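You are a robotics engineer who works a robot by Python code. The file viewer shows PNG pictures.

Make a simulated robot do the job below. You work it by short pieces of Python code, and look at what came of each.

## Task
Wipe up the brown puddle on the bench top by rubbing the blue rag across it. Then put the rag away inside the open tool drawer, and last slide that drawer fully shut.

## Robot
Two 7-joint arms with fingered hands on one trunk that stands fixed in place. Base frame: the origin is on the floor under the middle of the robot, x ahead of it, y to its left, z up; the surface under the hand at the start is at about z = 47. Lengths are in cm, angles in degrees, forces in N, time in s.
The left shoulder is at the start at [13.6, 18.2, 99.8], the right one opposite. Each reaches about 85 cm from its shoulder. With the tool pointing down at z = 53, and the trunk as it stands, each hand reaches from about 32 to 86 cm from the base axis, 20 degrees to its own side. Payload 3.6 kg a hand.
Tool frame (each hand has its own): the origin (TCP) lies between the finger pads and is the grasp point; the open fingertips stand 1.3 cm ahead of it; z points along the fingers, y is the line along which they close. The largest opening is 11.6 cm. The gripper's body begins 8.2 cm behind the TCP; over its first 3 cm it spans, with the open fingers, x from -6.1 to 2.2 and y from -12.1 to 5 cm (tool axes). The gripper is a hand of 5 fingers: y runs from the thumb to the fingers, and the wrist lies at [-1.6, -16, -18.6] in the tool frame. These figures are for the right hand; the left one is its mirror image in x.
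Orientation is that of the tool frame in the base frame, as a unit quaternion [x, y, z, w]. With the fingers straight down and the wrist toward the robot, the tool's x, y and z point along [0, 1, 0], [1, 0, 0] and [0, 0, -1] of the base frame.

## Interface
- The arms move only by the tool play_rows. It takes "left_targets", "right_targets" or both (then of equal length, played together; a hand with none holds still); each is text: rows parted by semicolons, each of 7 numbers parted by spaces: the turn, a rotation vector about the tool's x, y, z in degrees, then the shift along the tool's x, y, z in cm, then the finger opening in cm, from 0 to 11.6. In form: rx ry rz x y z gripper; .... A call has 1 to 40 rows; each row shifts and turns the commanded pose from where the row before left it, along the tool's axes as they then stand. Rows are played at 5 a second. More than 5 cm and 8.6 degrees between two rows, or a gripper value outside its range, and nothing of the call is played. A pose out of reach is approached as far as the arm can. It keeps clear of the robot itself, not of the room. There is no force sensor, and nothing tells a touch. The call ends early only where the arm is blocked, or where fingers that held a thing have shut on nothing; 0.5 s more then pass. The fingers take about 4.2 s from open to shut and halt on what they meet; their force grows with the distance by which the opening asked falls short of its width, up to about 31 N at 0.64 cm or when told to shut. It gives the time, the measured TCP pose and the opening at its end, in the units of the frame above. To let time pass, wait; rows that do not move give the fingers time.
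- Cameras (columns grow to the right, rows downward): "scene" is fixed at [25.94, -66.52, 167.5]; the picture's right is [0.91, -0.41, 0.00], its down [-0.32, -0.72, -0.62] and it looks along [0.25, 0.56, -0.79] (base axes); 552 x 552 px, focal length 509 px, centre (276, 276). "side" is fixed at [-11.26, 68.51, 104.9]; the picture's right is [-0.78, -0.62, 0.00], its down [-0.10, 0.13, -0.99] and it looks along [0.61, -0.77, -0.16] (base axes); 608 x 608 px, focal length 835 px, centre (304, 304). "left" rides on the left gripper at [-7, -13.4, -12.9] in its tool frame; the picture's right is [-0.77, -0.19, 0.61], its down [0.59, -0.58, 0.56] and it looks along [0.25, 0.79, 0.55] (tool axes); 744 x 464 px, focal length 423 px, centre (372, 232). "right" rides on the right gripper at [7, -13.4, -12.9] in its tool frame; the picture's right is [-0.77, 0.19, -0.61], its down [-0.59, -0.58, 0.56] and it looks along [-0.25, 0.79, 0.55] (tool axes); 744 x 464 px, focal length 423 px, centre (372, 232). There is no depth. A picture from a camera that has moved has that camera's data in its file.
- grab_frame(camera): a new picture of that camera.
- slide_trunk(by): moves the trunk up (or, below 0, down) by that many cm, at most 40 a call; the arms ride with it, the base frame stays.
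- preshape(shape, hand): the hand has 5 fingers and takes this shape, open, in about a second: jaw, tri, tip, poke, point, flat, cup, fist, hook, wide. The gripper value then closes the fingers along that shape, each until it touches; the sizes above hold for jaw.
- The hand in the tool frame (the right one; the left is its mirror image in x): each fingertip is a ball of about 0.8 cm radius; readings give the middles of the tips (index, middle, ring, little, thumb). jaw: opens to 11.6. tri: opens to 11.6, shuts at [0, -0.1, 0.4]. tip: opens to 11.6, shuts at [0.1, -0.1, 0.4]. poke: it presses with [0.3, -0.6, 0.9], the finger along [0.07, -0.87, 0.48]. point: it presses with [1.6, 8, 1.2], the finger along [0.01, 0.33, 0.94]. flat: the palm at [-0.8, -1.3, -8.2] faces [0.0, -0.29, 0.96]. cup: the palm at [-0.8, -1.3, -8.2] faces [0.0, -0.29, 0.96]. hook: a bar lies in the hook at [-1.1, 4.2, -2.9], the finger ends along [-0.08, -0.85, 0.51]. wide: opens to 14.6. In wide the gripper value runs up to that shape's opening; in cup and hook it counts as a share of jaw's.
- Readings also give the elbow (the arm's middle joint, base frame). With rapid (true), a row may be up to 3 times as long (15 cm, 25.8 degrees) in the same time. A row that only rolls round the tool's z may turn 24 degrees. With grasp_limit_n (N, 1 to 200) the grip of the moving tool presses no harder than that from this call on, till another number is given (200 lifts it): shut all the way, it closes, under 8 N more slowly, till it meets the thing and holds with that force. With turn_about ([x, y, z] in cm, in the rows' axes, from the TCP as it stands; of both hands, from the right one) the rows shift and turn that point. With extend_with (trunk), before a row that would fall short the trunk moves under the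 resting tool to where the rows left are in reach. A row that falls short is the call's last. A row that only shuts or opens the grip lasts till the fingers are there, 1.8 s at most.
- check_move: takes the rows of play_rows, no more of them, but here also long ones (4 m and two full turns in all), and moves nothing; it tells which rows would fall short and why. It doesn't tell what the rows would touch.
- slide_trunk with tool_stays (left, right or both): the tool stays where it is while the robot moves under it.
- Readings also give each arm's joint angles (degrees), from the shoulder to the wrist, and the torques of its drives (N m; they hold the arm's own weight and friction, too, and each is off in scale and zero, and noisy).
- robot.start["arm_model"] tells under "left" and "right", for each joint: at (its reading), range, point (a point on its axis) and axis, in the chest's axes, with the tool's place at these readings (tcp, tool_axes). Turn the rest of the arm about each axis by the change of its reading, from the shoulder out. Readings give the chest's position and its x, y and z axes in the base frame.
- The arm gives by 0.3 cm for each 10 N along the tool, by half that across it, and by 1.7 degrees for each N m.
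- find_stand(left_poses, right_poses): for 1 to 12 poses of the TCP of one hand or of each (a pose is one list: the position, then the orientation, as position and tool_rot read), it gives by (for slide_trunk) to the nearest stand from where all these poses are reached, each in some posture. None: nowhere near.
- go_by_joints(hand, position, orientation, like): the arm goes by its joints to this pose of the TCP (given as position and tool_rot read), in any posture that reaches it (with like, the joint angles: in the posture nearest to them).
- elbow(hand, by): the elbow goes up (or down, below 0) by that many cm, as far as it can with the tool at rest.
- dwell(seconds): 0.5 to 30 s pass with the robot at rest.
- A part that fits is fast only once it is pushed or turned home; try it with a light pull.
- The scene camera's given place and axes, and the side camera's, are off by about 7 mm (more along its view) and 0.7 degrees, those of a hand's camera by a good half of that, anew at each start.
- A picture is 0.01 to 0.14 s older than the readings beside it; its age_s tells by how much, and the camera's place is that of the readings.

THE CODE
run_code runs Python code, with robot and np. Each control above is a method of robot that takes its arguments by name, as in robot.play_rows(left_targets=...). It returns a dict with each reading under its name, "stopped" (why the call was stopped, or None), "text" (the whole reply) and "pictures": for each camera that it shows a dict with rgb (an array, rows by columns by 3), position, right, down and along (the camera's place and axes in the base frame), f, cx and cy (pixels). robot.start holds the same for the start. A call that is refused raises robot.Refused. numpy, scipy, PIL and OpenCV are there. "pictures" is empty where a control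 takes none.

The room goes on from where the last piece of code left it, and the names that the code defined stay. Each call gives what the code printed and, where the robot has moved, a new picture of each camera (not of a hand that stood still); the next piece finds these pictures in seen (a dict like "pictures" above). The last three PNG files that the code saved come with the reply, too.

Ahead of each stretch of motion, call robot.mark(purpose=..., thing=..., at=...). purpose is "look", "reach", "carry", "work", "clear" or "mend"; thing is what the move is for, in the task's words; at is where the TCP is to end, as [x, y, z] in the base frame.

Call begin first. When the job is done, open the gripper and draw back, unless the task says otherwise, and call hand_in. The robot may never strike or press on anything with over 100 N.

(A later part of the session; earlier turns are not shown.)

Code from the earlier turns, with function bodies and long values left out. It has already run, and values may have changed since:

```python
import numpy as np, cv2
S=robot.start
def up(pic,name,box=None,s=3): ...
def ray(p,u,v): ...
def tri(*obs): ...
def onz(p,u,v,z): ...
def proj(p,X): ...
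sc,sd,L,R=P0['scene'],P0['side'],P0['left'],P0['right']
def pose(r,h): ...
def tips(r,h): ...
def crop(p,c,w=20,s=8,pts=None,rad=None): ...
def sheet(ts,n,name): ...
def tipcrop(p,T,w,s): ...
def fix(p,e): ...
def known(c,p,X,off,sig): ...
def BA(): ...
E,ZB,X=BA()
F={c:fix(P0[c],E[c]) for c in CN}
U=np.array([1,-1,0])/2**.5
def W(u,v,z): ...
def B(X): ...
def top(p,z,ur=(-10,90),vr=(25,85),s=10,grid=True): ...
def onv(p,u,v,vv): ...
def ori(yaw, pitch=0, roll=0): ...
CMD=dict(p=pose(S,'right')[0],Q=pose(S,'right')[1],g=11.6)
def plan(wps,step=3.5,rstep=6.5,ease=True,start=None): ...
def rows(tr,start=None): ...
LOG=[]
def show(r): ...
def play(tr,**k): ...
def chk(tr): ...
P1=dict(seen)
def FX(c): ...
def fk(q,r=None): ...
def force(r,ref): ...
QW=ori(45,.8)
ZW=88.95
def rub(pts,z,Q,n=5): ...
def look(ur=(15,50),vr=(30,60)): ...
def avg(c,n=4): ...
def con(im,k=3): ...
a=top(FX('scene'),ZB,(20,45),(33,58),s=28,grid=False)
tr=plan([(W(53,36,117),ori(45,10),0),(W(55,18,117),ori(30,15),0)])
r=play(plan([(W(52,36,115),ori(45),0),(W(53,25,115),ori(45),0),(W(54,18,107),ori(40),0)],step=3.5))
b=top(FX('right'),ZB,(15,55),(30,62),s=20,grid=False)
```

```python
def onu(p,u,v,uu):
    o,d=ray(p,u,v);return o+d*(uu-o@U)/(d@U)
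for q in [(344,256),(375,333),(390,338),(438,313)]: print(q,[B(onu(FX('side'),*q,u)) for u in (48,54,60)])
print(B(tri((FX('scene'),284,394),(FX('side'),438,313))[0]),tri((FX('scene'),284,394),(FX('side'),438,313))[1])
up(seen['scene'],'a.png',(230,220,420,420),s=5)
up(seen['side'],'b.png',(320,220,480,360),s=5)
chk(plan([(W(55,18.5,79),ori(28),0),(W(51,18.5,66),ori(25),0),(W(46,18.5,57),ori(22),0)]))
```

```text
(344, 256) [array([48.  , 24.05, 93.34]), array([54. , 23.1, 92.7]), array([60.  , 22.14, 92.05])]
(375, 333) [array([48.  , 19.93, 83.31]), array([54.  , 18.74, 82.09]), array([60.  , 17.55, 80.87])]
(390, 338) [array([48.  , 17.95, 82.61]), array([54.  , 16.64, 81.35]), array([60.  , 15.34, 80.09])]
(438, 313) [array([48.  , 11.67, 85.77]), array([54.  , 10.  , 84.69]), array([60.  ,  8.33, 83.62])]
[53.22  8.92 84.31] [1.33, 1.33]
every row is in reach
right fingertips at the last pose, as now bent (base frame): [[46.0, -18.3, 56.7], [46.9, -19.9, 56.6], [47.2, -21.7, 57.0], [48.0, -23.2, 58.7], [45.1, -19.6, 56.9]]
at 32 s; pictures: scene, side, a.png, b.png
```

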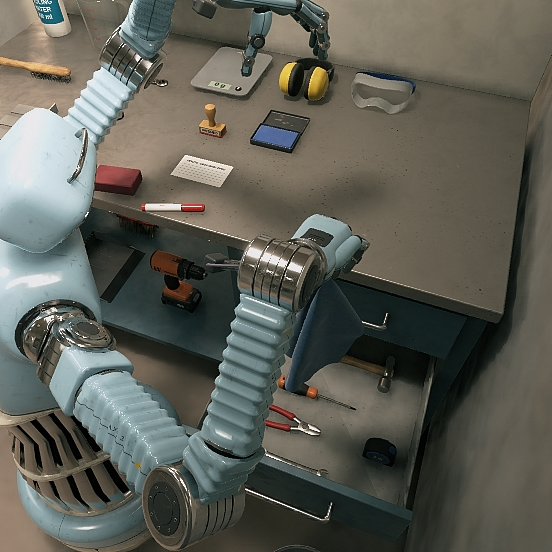

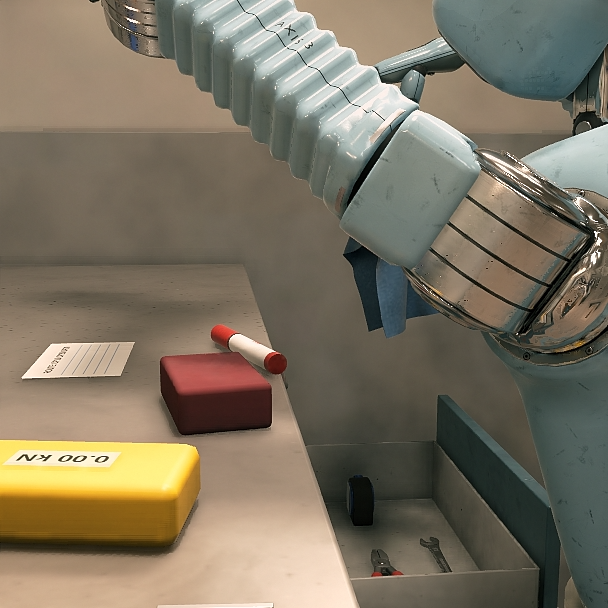

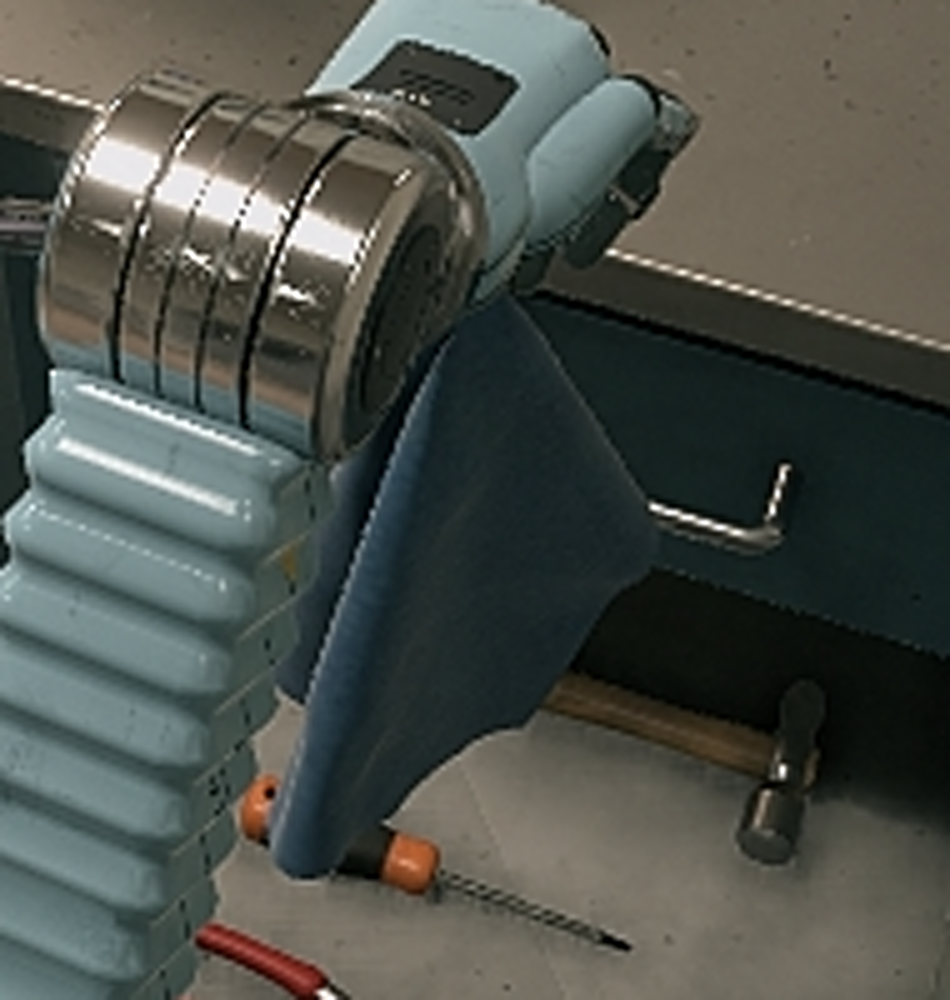

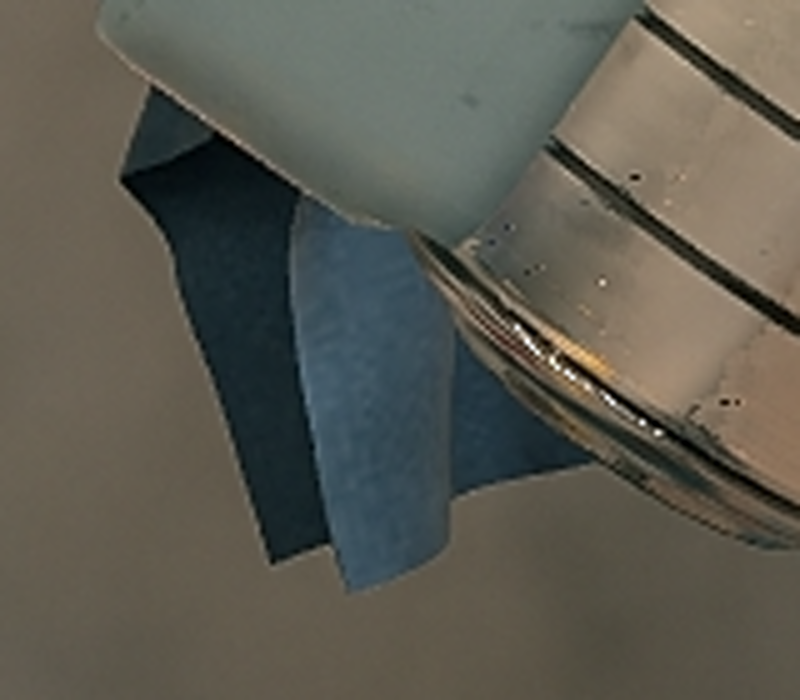

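```python
r=play(plan([(W(55,19.5,76),ori(22),0)],step=3.5))
print(B(fk(r['right_joint angles'])[2]))
```

```text
t 34.7 stop None uvz [55.   19.45 76.03] cmd [55.  19.5 76. ] rot err [-0.35  0.1   0.14] gap 1.34
  q [14.8, 65.1, 13.8, 132.0, 61.8, -67.2, 17.4] tau [6.29, 9.36, 5.74, 3.87, -0.21, 1.47, 0.22] elbow [ 44.8  -22.42  83.72] chest [9.39, 0.06, 97.62]
[[ 16.7   -0.8   97.01]
 [ 21.85  -5.24  96.91]
 [ 28.05 -10.96  92.85]
 [ 44.63 -22.32  83.81]
 [ 48.32 -13.9   86.81]
 [ 50.11   3.99  94.6 ]
 [ 51.72   7.75  90.93]]
at 35 s; pictures: scene, right, side
```

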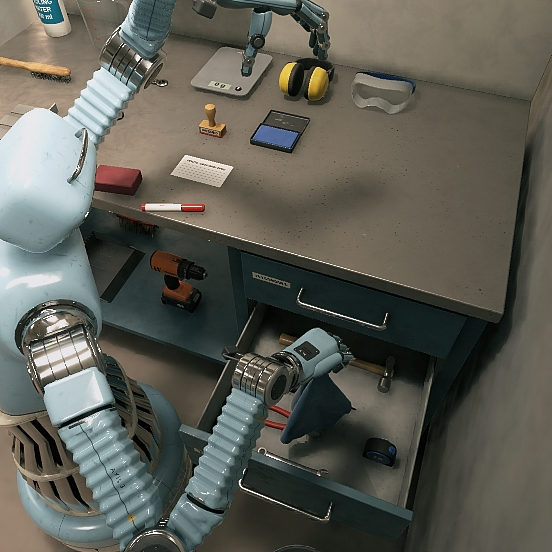

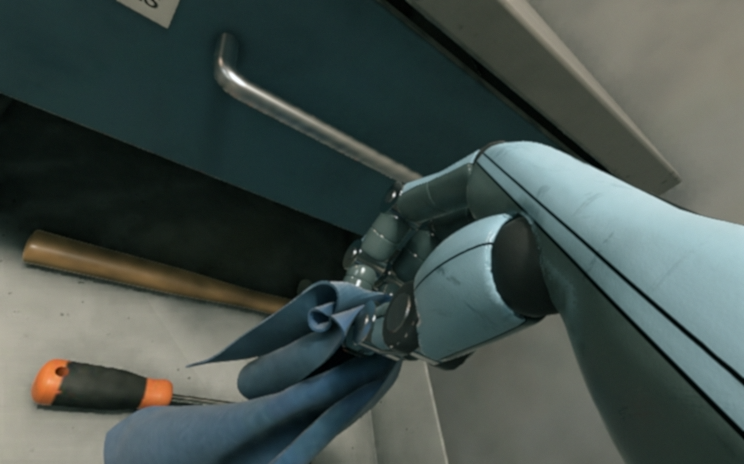

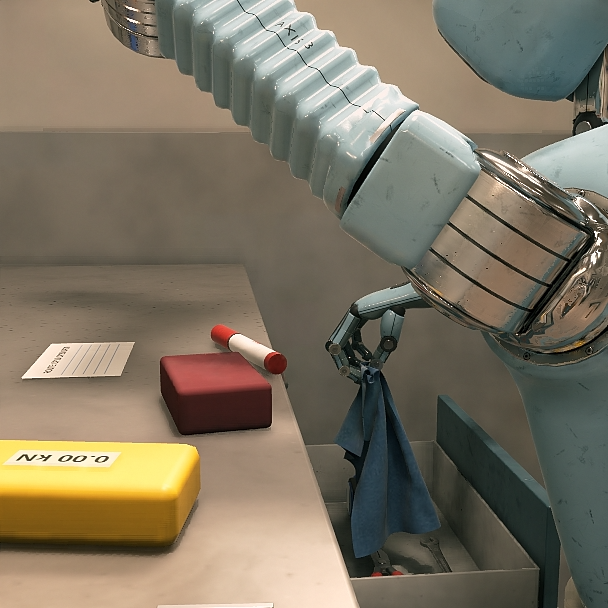

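```python
robot.mark(purpose='carry',thing='blue rag',at=W(46,20,55.5).tolist())
tr=plan([(W(54,19.7,69.5),ori(22,-3),0),(W(49.5,20,60.5),ori(22,-7),0),(W(46,20,55.5),ori(22,-10),0)],step=2.5)
chk(tr)
r=play(tr)
print(B(fk(r['right_joint angles'])[2]))
up(robot.grab_frame(camera='side')['pictures']['side'],'a.png',(290,340,608,608),s=3)
```

```text
every row is in reach
right fingertips at the last pose, as now bent (base frame): [[47.1, -17.3, 55.1], [47.9, -18.9, 55.0], [48.3, -20.7, 55.4], [49.4, -22.0, 57.1], [46.2, -18.6, 55.5]]
t 37.7 stop None uvz [45.95 19.91 55.41] cmd [46.  20.  55.5] rot err [-0.26  0.1   0.23] gap 1.33
  q [9.1, 45.7, -14.4, 127.5, 28.8, -62.5, 18.2] tau [4.76, 6.28, 4.24, 7.84, -0.24, 1.22, 0.26] elbow [ 37.21 -20.53  74.12] chest [9.38, 0.07, 97.67]
[[ 16.68  -0.8   97.07]
 [ 21.7   -5.39  96.98]
 [ 25.87 -10.66  90.47]
 [ 37.02 -20.62  74.28]
 [ 40.03 -11.46  73.53]
 [ 42.39   7.73  76.64]
 [ 43.73  10.86  72.32]]
at 38 s; pictures: scene, right, side, a.png
```

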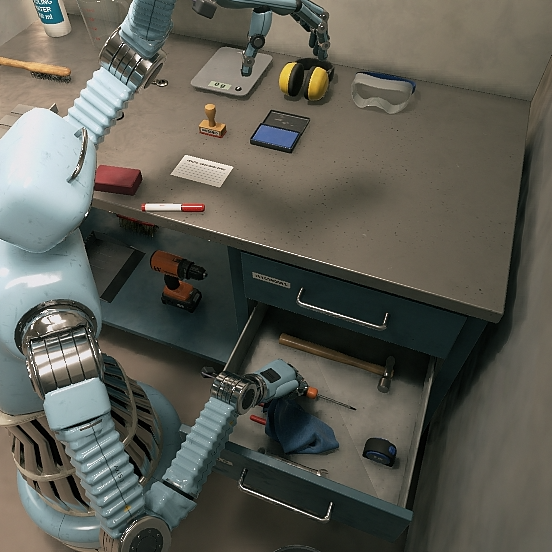

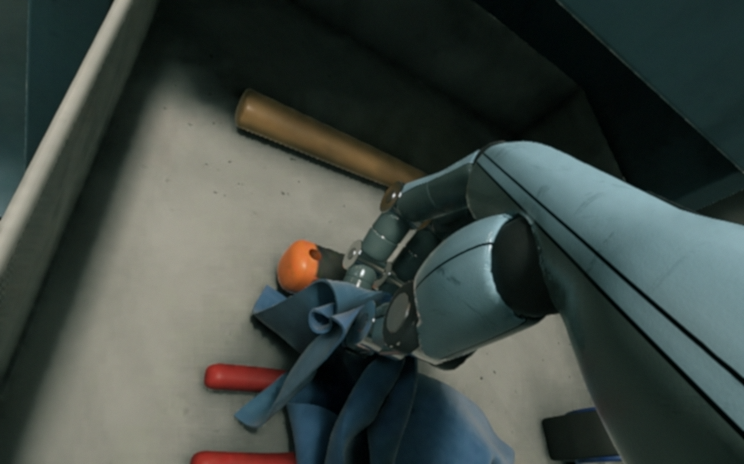

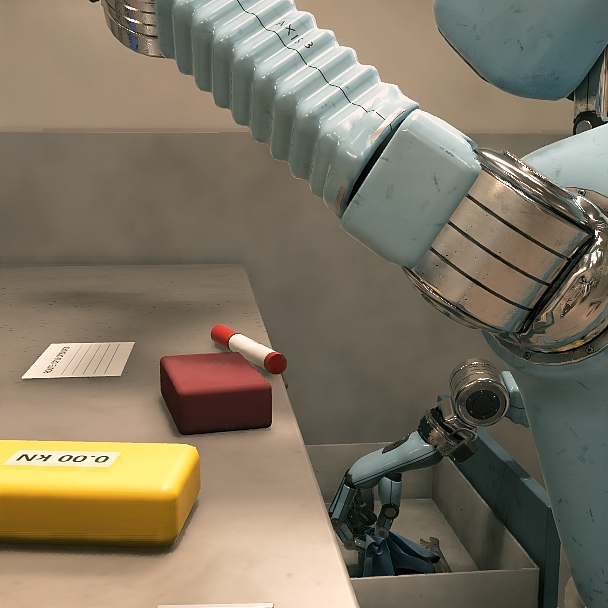

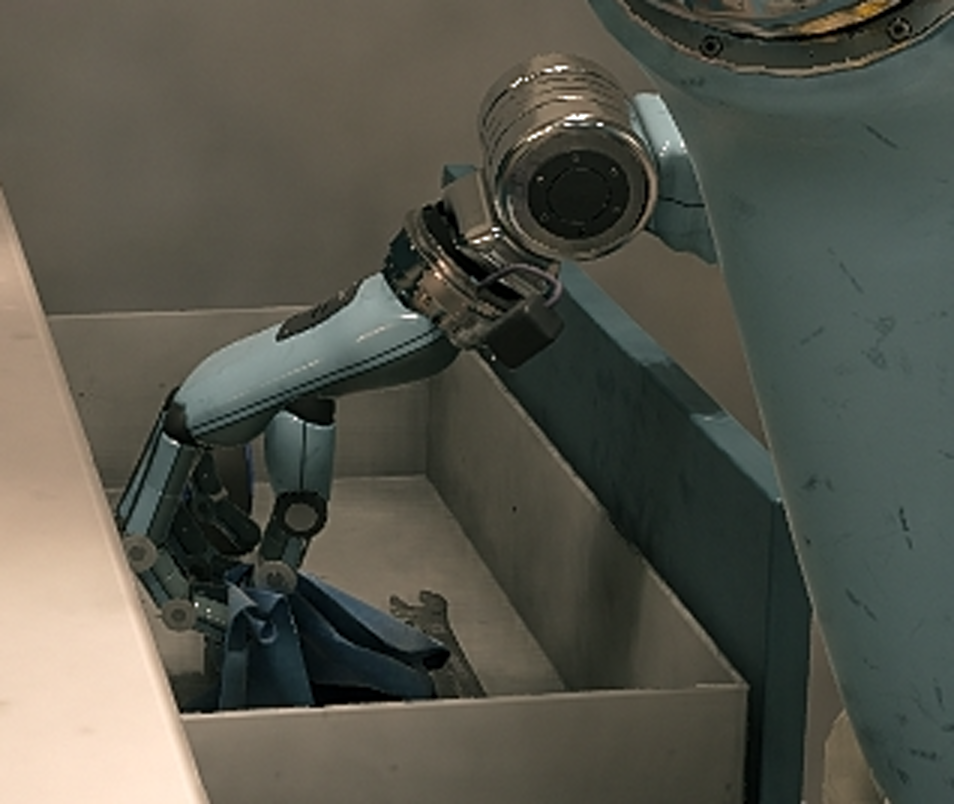

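```python
p0,Q0=pose(S,'right')
def camat(r):
    p,Q=pose(r,'right');D=Q*Q0.inv();c=dict(R)
    c['position']=p+D.apply(R['position']-p0)
    for k in('right','down','along'): c[k]=D.apply(R[k])
    return fix(c,E['right'])
ca,cb=camat(LOG[-3]),camat(LOG[-2])
x,e=tri((ca,172,287),(cb,227,37),(F['scene'],301.7,288.5));print('upper handle base',B(x),e)
x,e=tri((ca,144.5,281),(cb,167,29));print('label corner',B(x),e)
print('lower handle bases',[B(onv(F['scene'],*q,0.65)) for q in [(245,468.5),(331.3,502.5)]])
print('panel corners',[B(onv(F['scene'],*q,0.65)) for q in [(179.5,431),(411,521),(393,542)]])
TIP=np.array([0,6.6,.5])
def at_tip(u,v,z,Q): return W(u,v,z)-Q.apply(TIP)
for u,yaw,pit in [(54,45,40),(52,40,35),(54,30,40),(54,22,40),(52,45,30)]:
    Q=ori(yaw,pit)
    tr=plan([(W(47,17,66),ori(22,-5),11.6),(W(50,5,73),ori(26,8),11.6),(at_tip(u,-4,72,ori((yaw+26)/2,pit*.7)),ori((yaw+26)/2,pit*.7),11.6),(at_tip(u,-2.5,62.5,Q),Q,11.6),(at_tip(u,35,62.5,Q),Q,11.6)],step=4,rstep=7.5)
    print(u,yaw,pit,len(tr));chk(tr)
```

```text
upper handle base [46.71 35.65 76.92] [0.14, 0.03, 0.12]
label corner [43.94 35.94 75.28] [0.08, 0.08]
lower handle bases [array([46.86,  0.65, 57.17]), array([65.88,  0.65, 57.31])]
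panel corners [array([32.71,  0.65, 65.16]), array([80.49,  0.65, 65.42]), array([80.51,  0.65, 46.49])]
54 45 40 25
every row is in reach
right fingertips at the last pose, as now bent (base frame): [[59.1, -16.0, 59.1], [60.4, -17.2, 59.2], [61.3, -18.8, 59.2], [61.9, -20.7, 60.6], [58.9, -17.4, 58.4]]
52 40 35 25
every row is in reach
right fingertips at the last pose, as now bent (base frame): [[57.2, -14.4, 59.4], [58.5, -15.7, 59.6], [59.3, -17.4, 59.6], [59.8, -19.2, 61.1], [56.9, -15.9, 58.9]]
54 30 40 25
every row is in reach
right fingertips at the last pose, as now bent (base frame): [[58.5, -15.0, 59.0], [59.6, -16.5, 59.2], [60.0, -18.3, 59.1], [60.1, -20.2, 60.6], [58.0, -16.3, 58.4]]
54 22 40 25
every row is in reach
right fingertips at the last pose, as now bent (base frame): [[58.4, -14.3, 59.0], [59.2, -15.9, 59.2], [59.4, -17.8, 59.1], [59.2, -19.7, 60.6], [57.7, -15.6, 58.4]]
52 45 30 25
every row is in reach
right fingertips at the last pose, as now bent (base frame): [[57.3, -15.0, 59.9], [58.7, -16.1, 60.0], [59.6, -17.8, 60.0], [60.3, -19.4, 61.6], [57.0, -16.5, 59.4]]
at 38 s; pictures: scene, side
```

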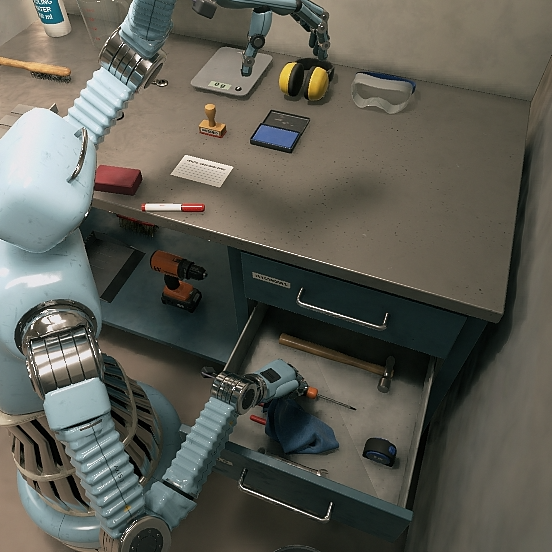

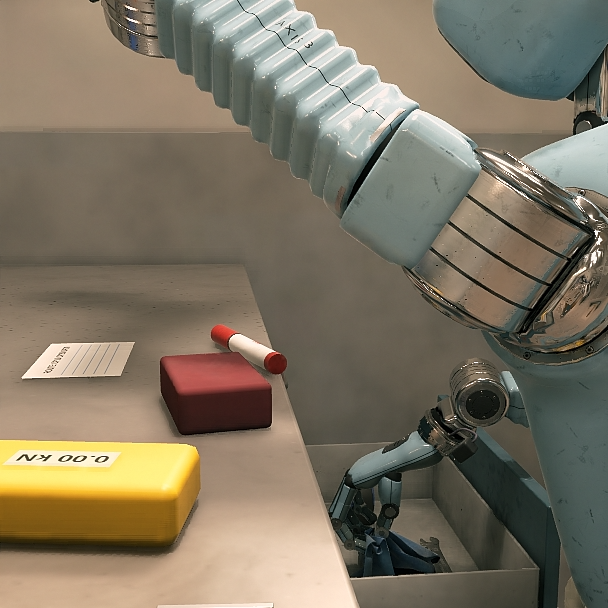

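```python
robot.mark(purpose='clear',thing='blue rag',at=W(48,14,71).tolist())
tr=[(CMD['p'],CMD['Q'],7.0)]
tr+=plan([(W(46.3,19,63),ori(23,-6),11.6),(W(48,14,71),ori(25,0),11.6)],step=3,start=dict(CMD,g=7.0))
r=play(tr)
```

```text
t 41.2 stop None uvz [47.95 13.92 70.97] cmd [48. 14. 71.] rot err [0.22 0.13 0.19] gap 11.53
  q [-13.2, 69.5, 19.0, 143.8, 54.9, -49.4, 20.8] tau [1.9, 7.99, 5.61, 4.71, -0.27, 1.28, 0.3] elbow [ 38.76 -30.02  87.95] chest [9.36, 0.06, 97.66]
at 41 s; pictures: scene, right, side
```

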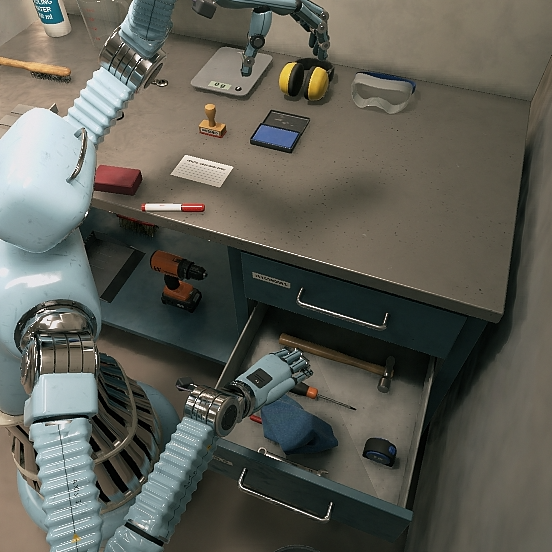

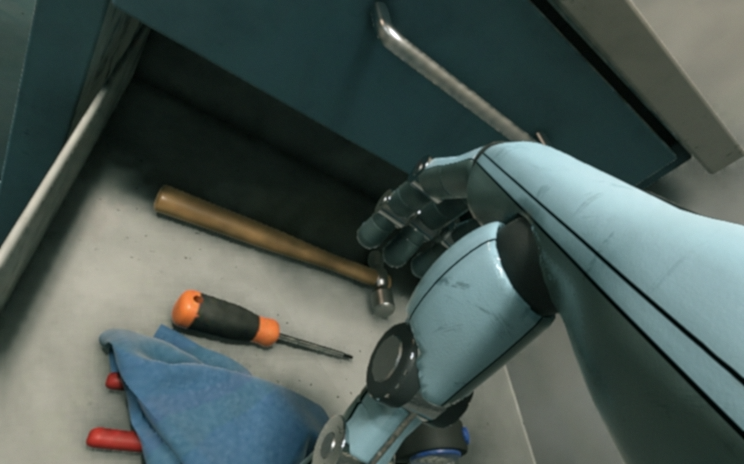

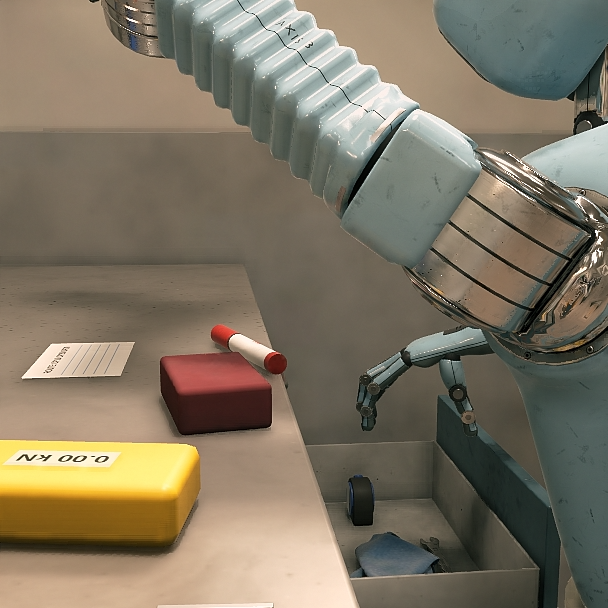

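```python
QP=ori(45,40);UP,ZP=54,62.2
Qm=ori(38,29)
tr=plan([(W(52.5,5,71),ori(29,11),11.6),(at_tip(UP,-1.5,70,Qm),Qm,11.6),(at_tip(UP,-2.3,ZP,QP),QP,11.6)],step=3.5,rstep=6)
FT=np.array(r['right_fingertips'])
def dbox(P,lo,hi): return np.linalg.norm(np.maximum(np.maximum(np.array(lo)-P,P-np.array(hi)),0),axis=-1)
for p,Q,g in tr:
    T=B(p+Q.apply(FT));print(B(p),'panel',dbox(T,(32,.6,46),(81,2.4,65.6)).min().round(1),'handle',dbox(T,(46,-4,56.5),(67,.6,58.5)).min().round(1),'wrist',B(p+Q.apply([-1.6,-16,-18.6])))
chk(tr+plan([(at_tip(UP,35,ZP,QP),QP,11.6)],start=dict(p=tr[-1][0],Q=QP,g=11.6)))
```

```text
[48.59 13.16 71.  ] panel 6.6 handle 13.5 wrist [44.62 -2.77 89.3 ]
[49.92 11.19 71.  ] panel 5.2 handle 12.5 wrist [45.97 -5.53 88.59]
[51.51  8.33 71.  ] panel 4.2 handle 11.4 wrist [47.62 -9.47 87.51]
[52.44  5.42 71.  ] panel 4.1 handle 10.9 wrist [ 48.65 -13.4   86.37]
[52.74  2.01 70.78] panel 5.7 handle 10.2 wrist [ 49.42 -18.01  84.67]
[52.92 -1.99 70.05] panel 6.5 handle 9.9 wrist [ 50.18 -23.11  82.33]
[53.06 -5.48 68.93] panel 5.6 handle 10.4 wrist [ 50.97 -27.56  79.54]
[53.22 -7.38 67.55] panel 5.1 handle 10.6 wrist [ 51.85 -30.26  76.44]
[53.45 -7.57 65.56] panel 3.9 handle 9.6 wrist [ 53.01 -31.06  72.81]
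[53.72 -7.65 62.3 ] panel 2.7 handle 7.3 wrist [ 54.28 -31.58  67.92]
[53.91 -7.67 59.57] panel 2.9 handle 4.9 wrist [ 55.2  -31.82  64.03]
[54.   -7.68 58.34] panel 2.9 handle 3.7 wrist [ 55.6  -31.89  62.3 ]
every row is in reach
right fingertips at the last pose, as now bent (base frame): [[62.2, -12.9, 62.3], [63.6, -14.2, 62.4], [64.6, -15.7, 62.7], [64.9, -17.7, 64.2], [55.6, -20.7, 53.8]]
at 41 s; pictures: scene, side
```

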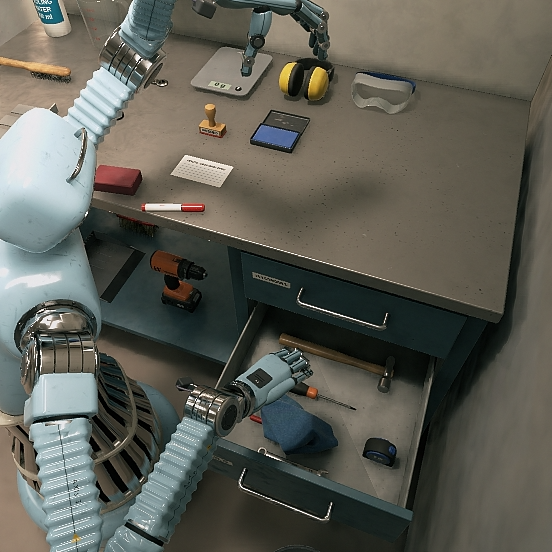

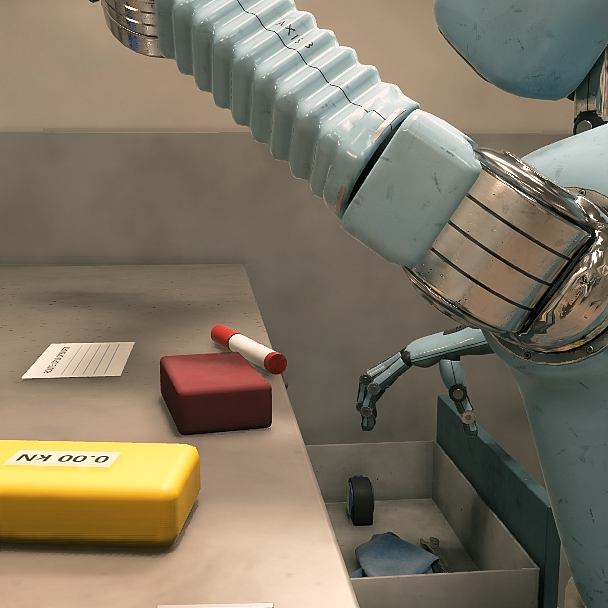

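```python
robot.mark(purpose='reach',thing='tool drawer',at=tr[-1][0].tolist())
r=play(tr);r2=r
print(B(tips(r,'right')))
```

```text
t 44.1 stop None uvz [53.97 -7.73 58.39] cmd [54.   -7.68 58.34] rot err [-0.29 -0.15  0.32] gap 11.53
  q [-6.5, 37.5, 36.5, 58.3, 134.3, -96.6, -112.2] tau [-2.15, 12.15, 3.4, 5.75, 1.59, -0.58, 0.28] elbow [ 30.02 -26.    74.67] chest [9.44, -0.11, 97.71]
[[ 53.14  -2.5   62.32]
 [ 54.96  -2.42  62.38]
 [ 56.69  -2.82  62.78]
 [ 58.37  -4.    64.19]
 [ 53.94 -12.61  53.75]]
at 44 s; pictures: scene, right, side
```

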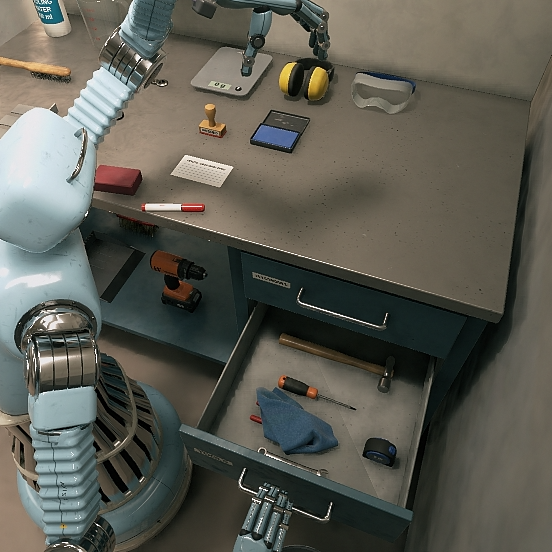

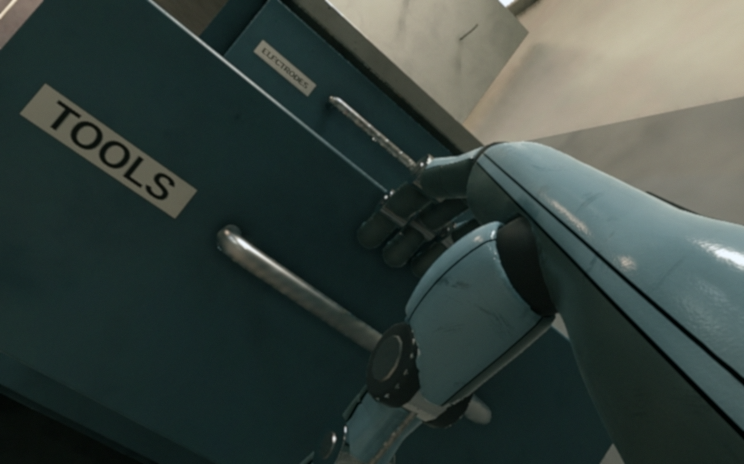

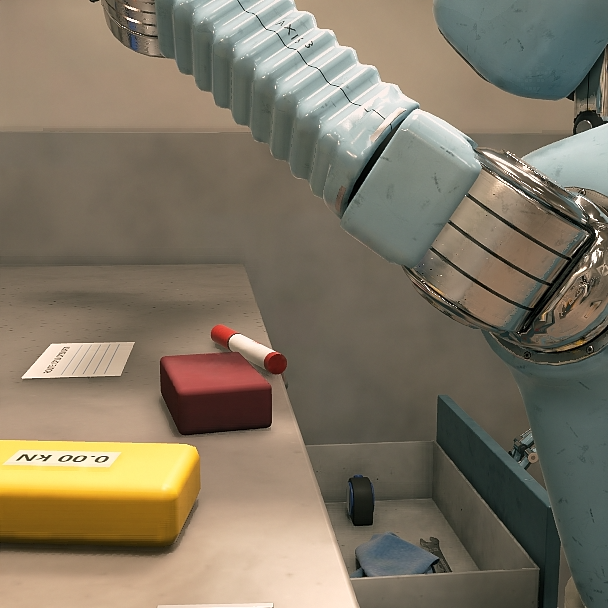

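```python
robot.mark(purpose='work',thing='tool drawer',at=at_tip(UP,35,ZP,QP).tolist())
st=[.6,.7,.7,.7,1,1.4,1.8]+[2.1]*11+[1.7,1.3,.9,.7,.5]
vs=-2.3+np.cumsum(st);print(vs[-1])
r=play([(at_tip(UP,v,ZP,QP),QP,11.6) for v in vs]);r3=r
print(B(tips(r,'right')),r['right_fingertips'])
```

```text
32.80000000000001
t 48.9 stop None uvz [53.98 27.1  58.38] cmd [54.   27.42 58.34] rot err [-0.1  -0.11  0.4 ] gap 11.53
  q [14.9, 22.5, 12.3, 82.7, 114.1, -54.6, -96.0] tau [8.83, 4.61, 1.42, 9.66, 1.77, 0.01, 0.34] elbow [ 31.43 -12.47  68.24] chest [9.44, -0.12, 97.74]
[[53.14 32.38 62.27]
 [54.98 32.42 62.36]
 [56.71 32.02 62.75]
 [58.39 30.84 64.16]
 [53.93 22.2  53.76]] [[0.89, 6.54, 0.43], [-0.95, 6.64, 0.39], [-2.68, 6.6, -0.17], [-4.37, 6.62, -2.0], [0.0, -6.72, 0.38]]
at 49 s; pictures: scene, right, side
```

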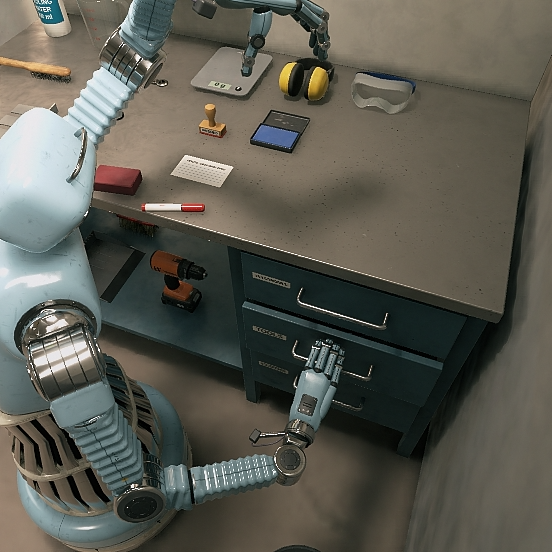

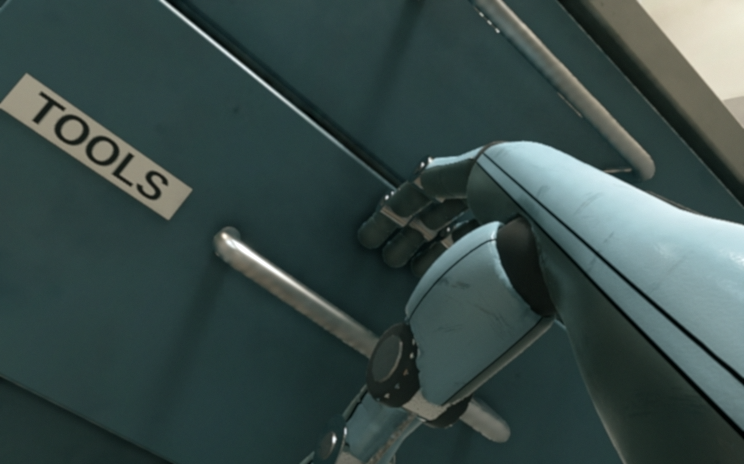

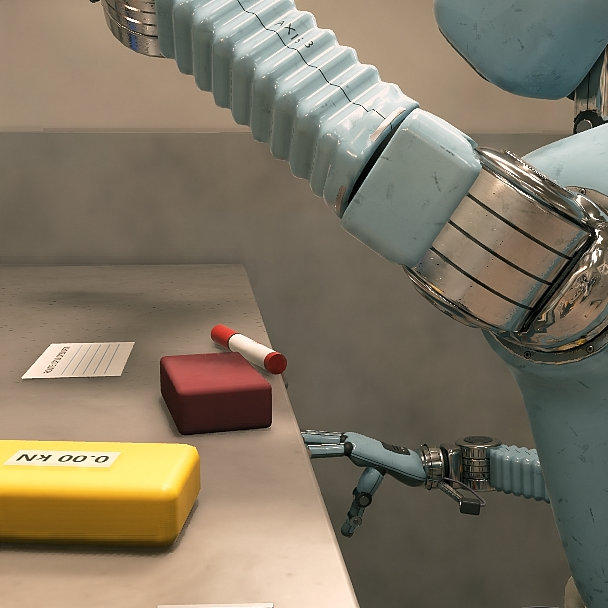

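```python
avg('scene',3)
up(seen['scene'],'a.png',(230,240,480,440),s=6)
def edge(p,us=(36,42,70,76)):
    # brightness along v on the top of the drawer's front (z 65.4)
    vv=np.arange(31,38,.25)
    for u in us:
        uv=(proj(p,np.array([[W(u+du,v,65.4) for v in vv] for du in np.linspace(-2,2,15)]))-.5).astype(np.float32)
        print(u,cv2.remap(p['rgb'][...,1].astype(np.float32),uv[...,0],uv[...,1],cv2.INTER_LINEAR).mean(0).round().astype(int))
    print(vv)
np.set_printoptions(linewidth=220)
edge(FX('scene'))
```

```text
36 [ 38  38  38  37  37  37  37  37  35  36  81 112  85  85  85  86  88  51   8   7   7  17  35  35  35  35  36  36]
42 [ 35  35  35  36  36  36  36  36  34  33  73 105  79  79  79  82  85  54   6   3   3  13  36  36  35  36  36  37]
70 [30 30 30 30 30 30 30 30 30 28 41 60 55 53 54 53 55 48  9  2  2  4 21 28 27 27 27 28]
76 [33 33 33 33 32 32 32 32 32 29 45 68 64 62 62 61 63 56 13  2  3  4 22 31 30 30 31 31]
[31.   31.25 31.5  31.75 32.   32.25 32.5  32.75 33.   33.25 33.5  33.75 34.   34.25 34.5  34.75 35.   35.25 35.5  35.75 36.   36.25 36.5  36.75 37.   37.25 37.5  37.75]
at 49 s; pictures: a.png
```

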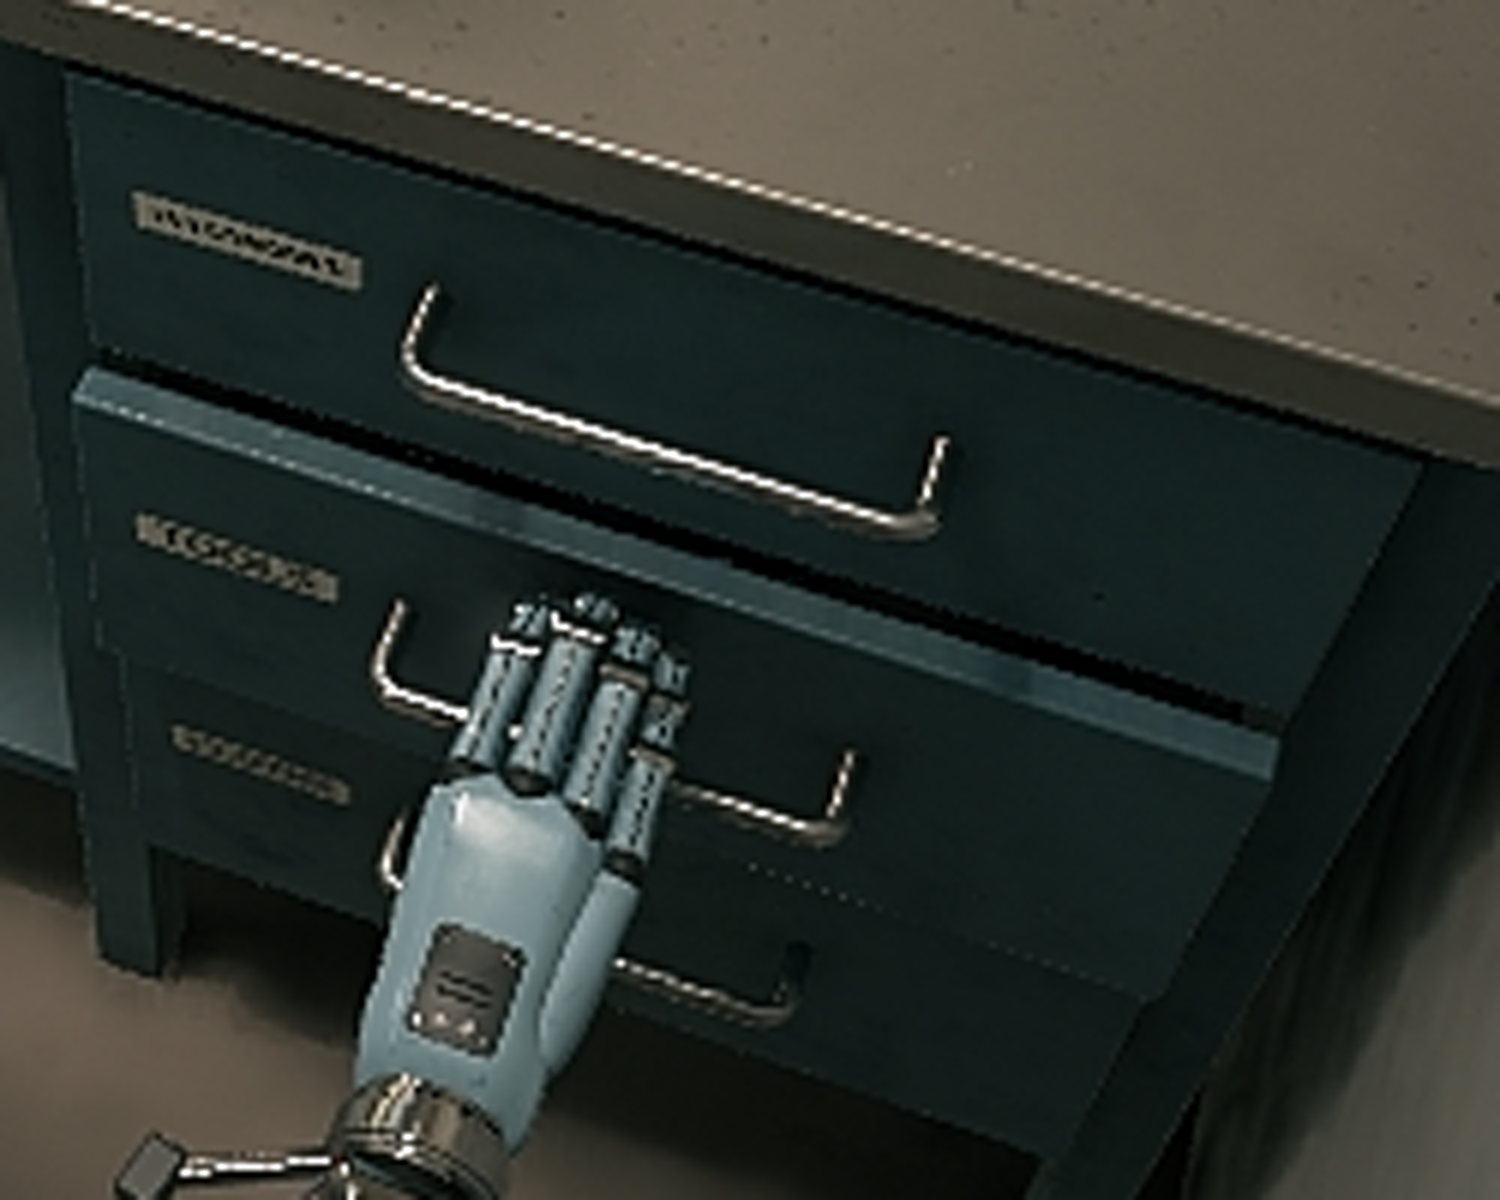

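```python
r=play([(at_tip(UP,v,ZP,QP),QP,11.6) for v in (33.4,34.1,34.7,35.1,35.4,35.55)]);r4=r
print(B(tips(r,'right')),r['right_fingertips'],force(r,r3))
avg('scene',3);edge(FX('scene'))
up(seen['scene'],'a.png',(230,240,480,440),s=6)
```

```text
t 50.6 stop None uvz [54.12 29.59 58.57] cmd [54.   30.17 58.34] rot err [-1.27 -0.18  0.06] gap 11.48
  q [18.0, 21.0, 11.4, 80.6, 113.3, -53.9, -96.8] tau [14.0, 1.06, -1.45, 9.54, 1.3, 0.47, 0.16] elbow [ 32.23 -10.83  67.98] chest [9.23, -0.19, 97.72]
[[53.2  34.65 62.13]
 [55.15 34.66 62.6 ]
 [56.81 34.43 63.06]
 [58.49 33.23 64.45]
 [54.12 24.79 53.85]] [[0.93, 6.15, 0.66], [-1.02, 6.47, 0.32], [-2.68, 6.6, -0.17], [-4.37, 6.62, -2.0], [0.0, -6.72, 0.38]] [ -1.25 -15.54   4.15]
36 [48 49 36 36 37 38 38 38 38 38 38 38 38 37 37 37 36 39 61 36 17 25 37 36 36 36 36 36]
42 [58 76 42 32 36 35 36 36 36 36 36 36 36 36 36 36 35 37 55 33 10 19 38 37 37 37 37 37]
70 [32 31 31 31 31 32 32 32 32 32 32 32 32 32 31 31 31 30 40 28 10 12 27 30 29 29 29 29]
76 [33 33 33 33 33 33 33 33 33 33 33 33 33 32 32 32 32 31 42 33 11 12 28 34 33 33 32 32]
[31.   31.25 31.5  31.75 32.   32.25 32.5  32.75 33.   33.25 33.5  33.75 34.   34.25 34.5  34.75 35.   35.25 35.5  35.75 36.   36.25 36.5  36.75 37.   37.25 37.5  37.75]
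at 51 s; pictures: scene, right, side, a.png
```

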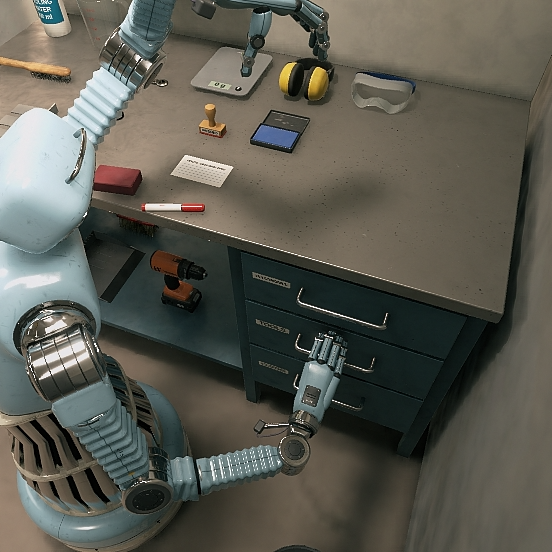

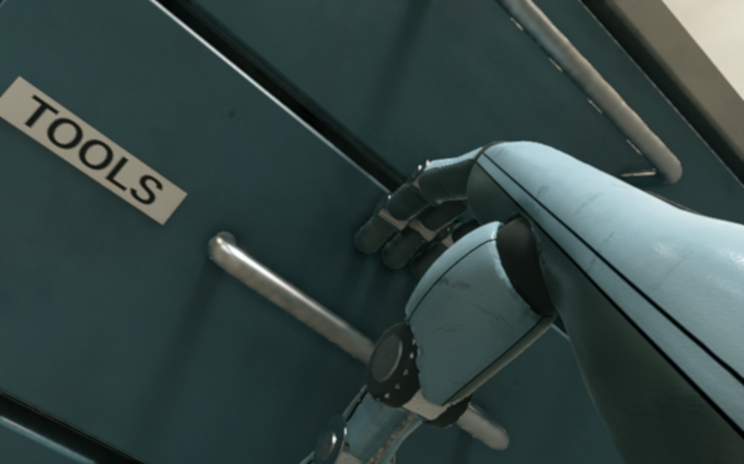

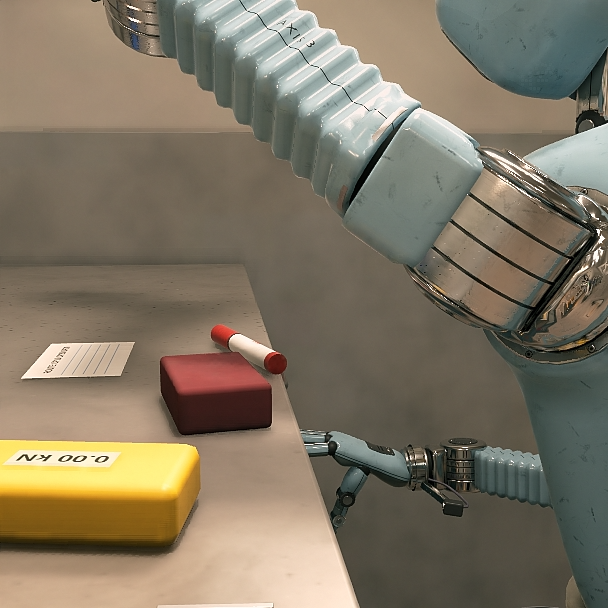

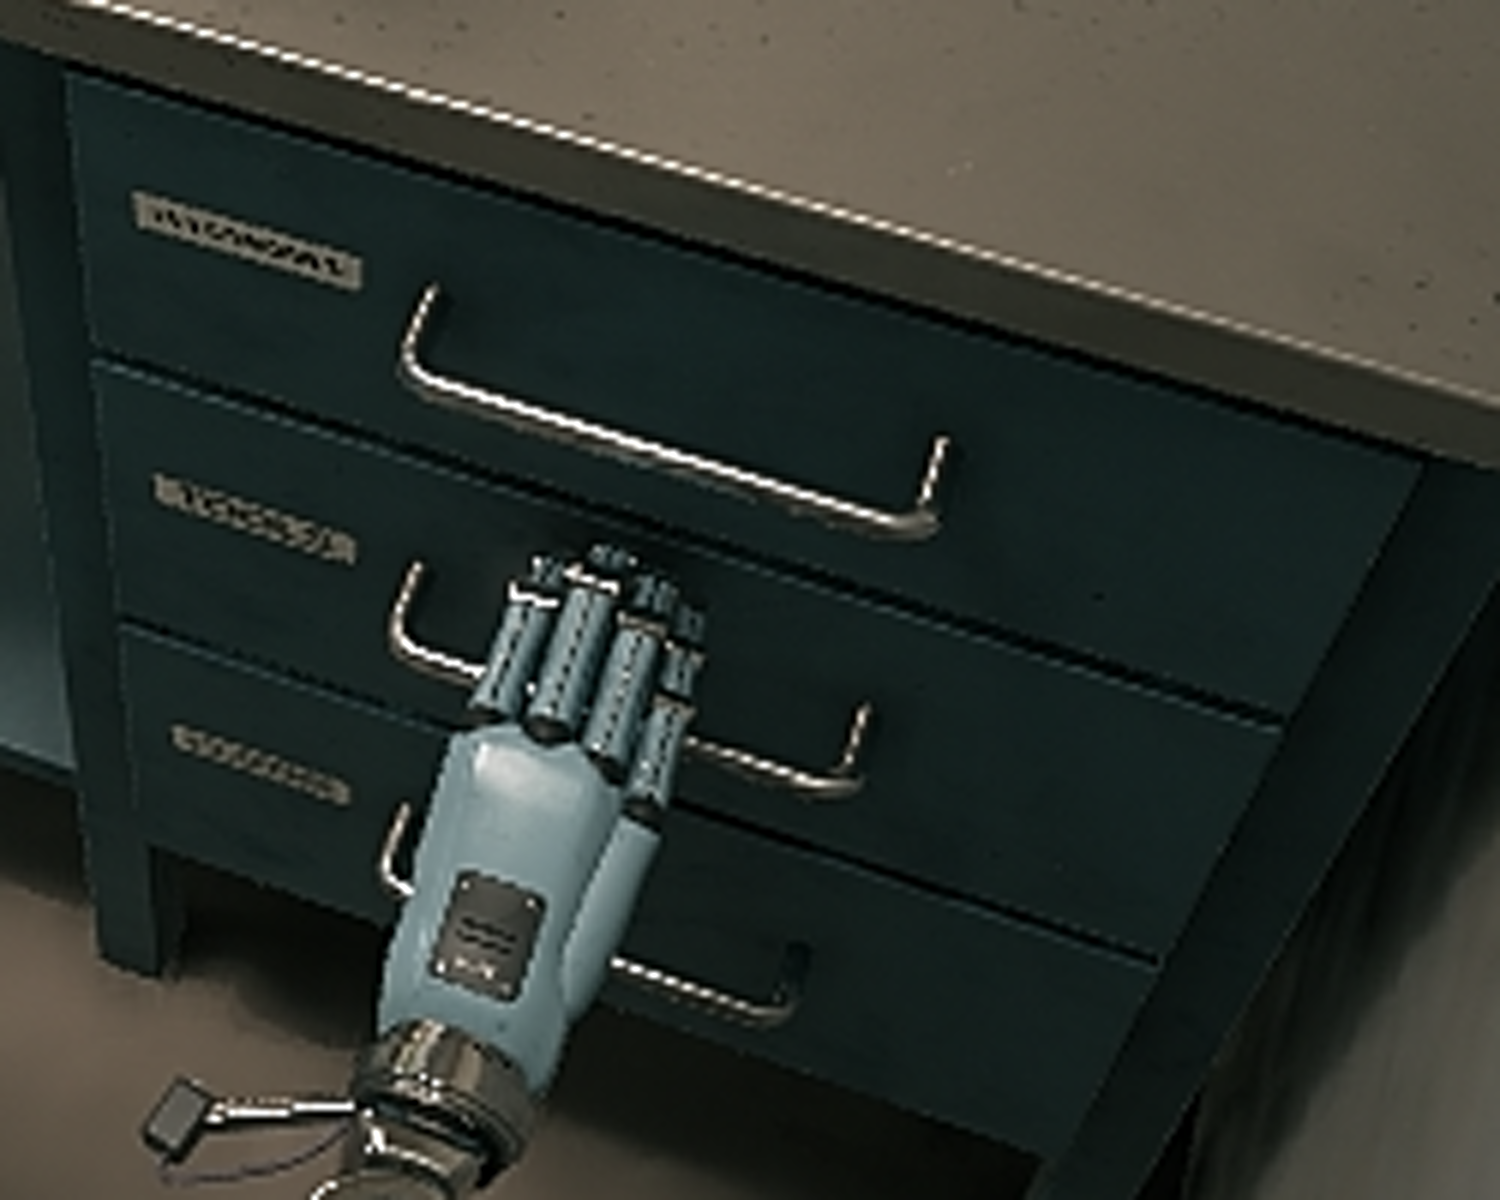

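```python
pe=at_tip(UP,19,ZP+3,QP)
robot.mark(purpose='clear',thing='tool drawer',at=pe.tolist())
r=play(plan([(pe,QP,11.6)],step=3.5))
avg('scene',6);edge(FX('scene'))
sheet([cv2.resize(p['rgb'],None,fx=1.7,fy=1.7,interpolation=cv2.INTER_CUBIC) for p in (P1['scene'],seen['scene'])],2,'a.png')
```

```text
t 52.4 stop None uvz [54.14 13.67 61.28] cmd [54.   13.62 61.34] rot err [-0.11 -0.28  0.11] gap 11.62
  q [0.6, 28.7, 23.7, 89.7, 123.4, -65.4, -95.4] tau [2.89, 8.54, 3.2, 7.37, 1.71, -0.23, 0.23] elbow [ 29.21 -21.04  70.57] chest [9.46, 0.08, 97.64]
36 [49 50 36 36 38 38 38 39 38 38 38 38 38 38 37 37 36 39 61 36 17 25 37 36 36 36 36 36]
42 [59 77 42 33 36 36 36 36 36 36 36 36 36 36 36 36 35 37 55 33 10 19 39 38 37 37 37 37]
70 [33 33 33 32 33 33 33 33 33 33 33 33 33 33 32 32 32 31 41 27 10 11 27 31 30 30 30 29]
76 [33 33 33 33 33 33 33 33 34 33 33 33 33 33 32 32 32 31 42 33 10 12 28 35 33 33 32 32]
[31.   31.25 31.5  31.75 32.   32.25 32.5  32.75 33.   33.25 33.5  33.75 34.   34.25 34.5  34.75 35.   35.25 35.5  35.75 36.   36.25 36.5  36.75 37.   37.25 37.5  37.75]
at 52 s; pictures: scene, right, side, a.png
```

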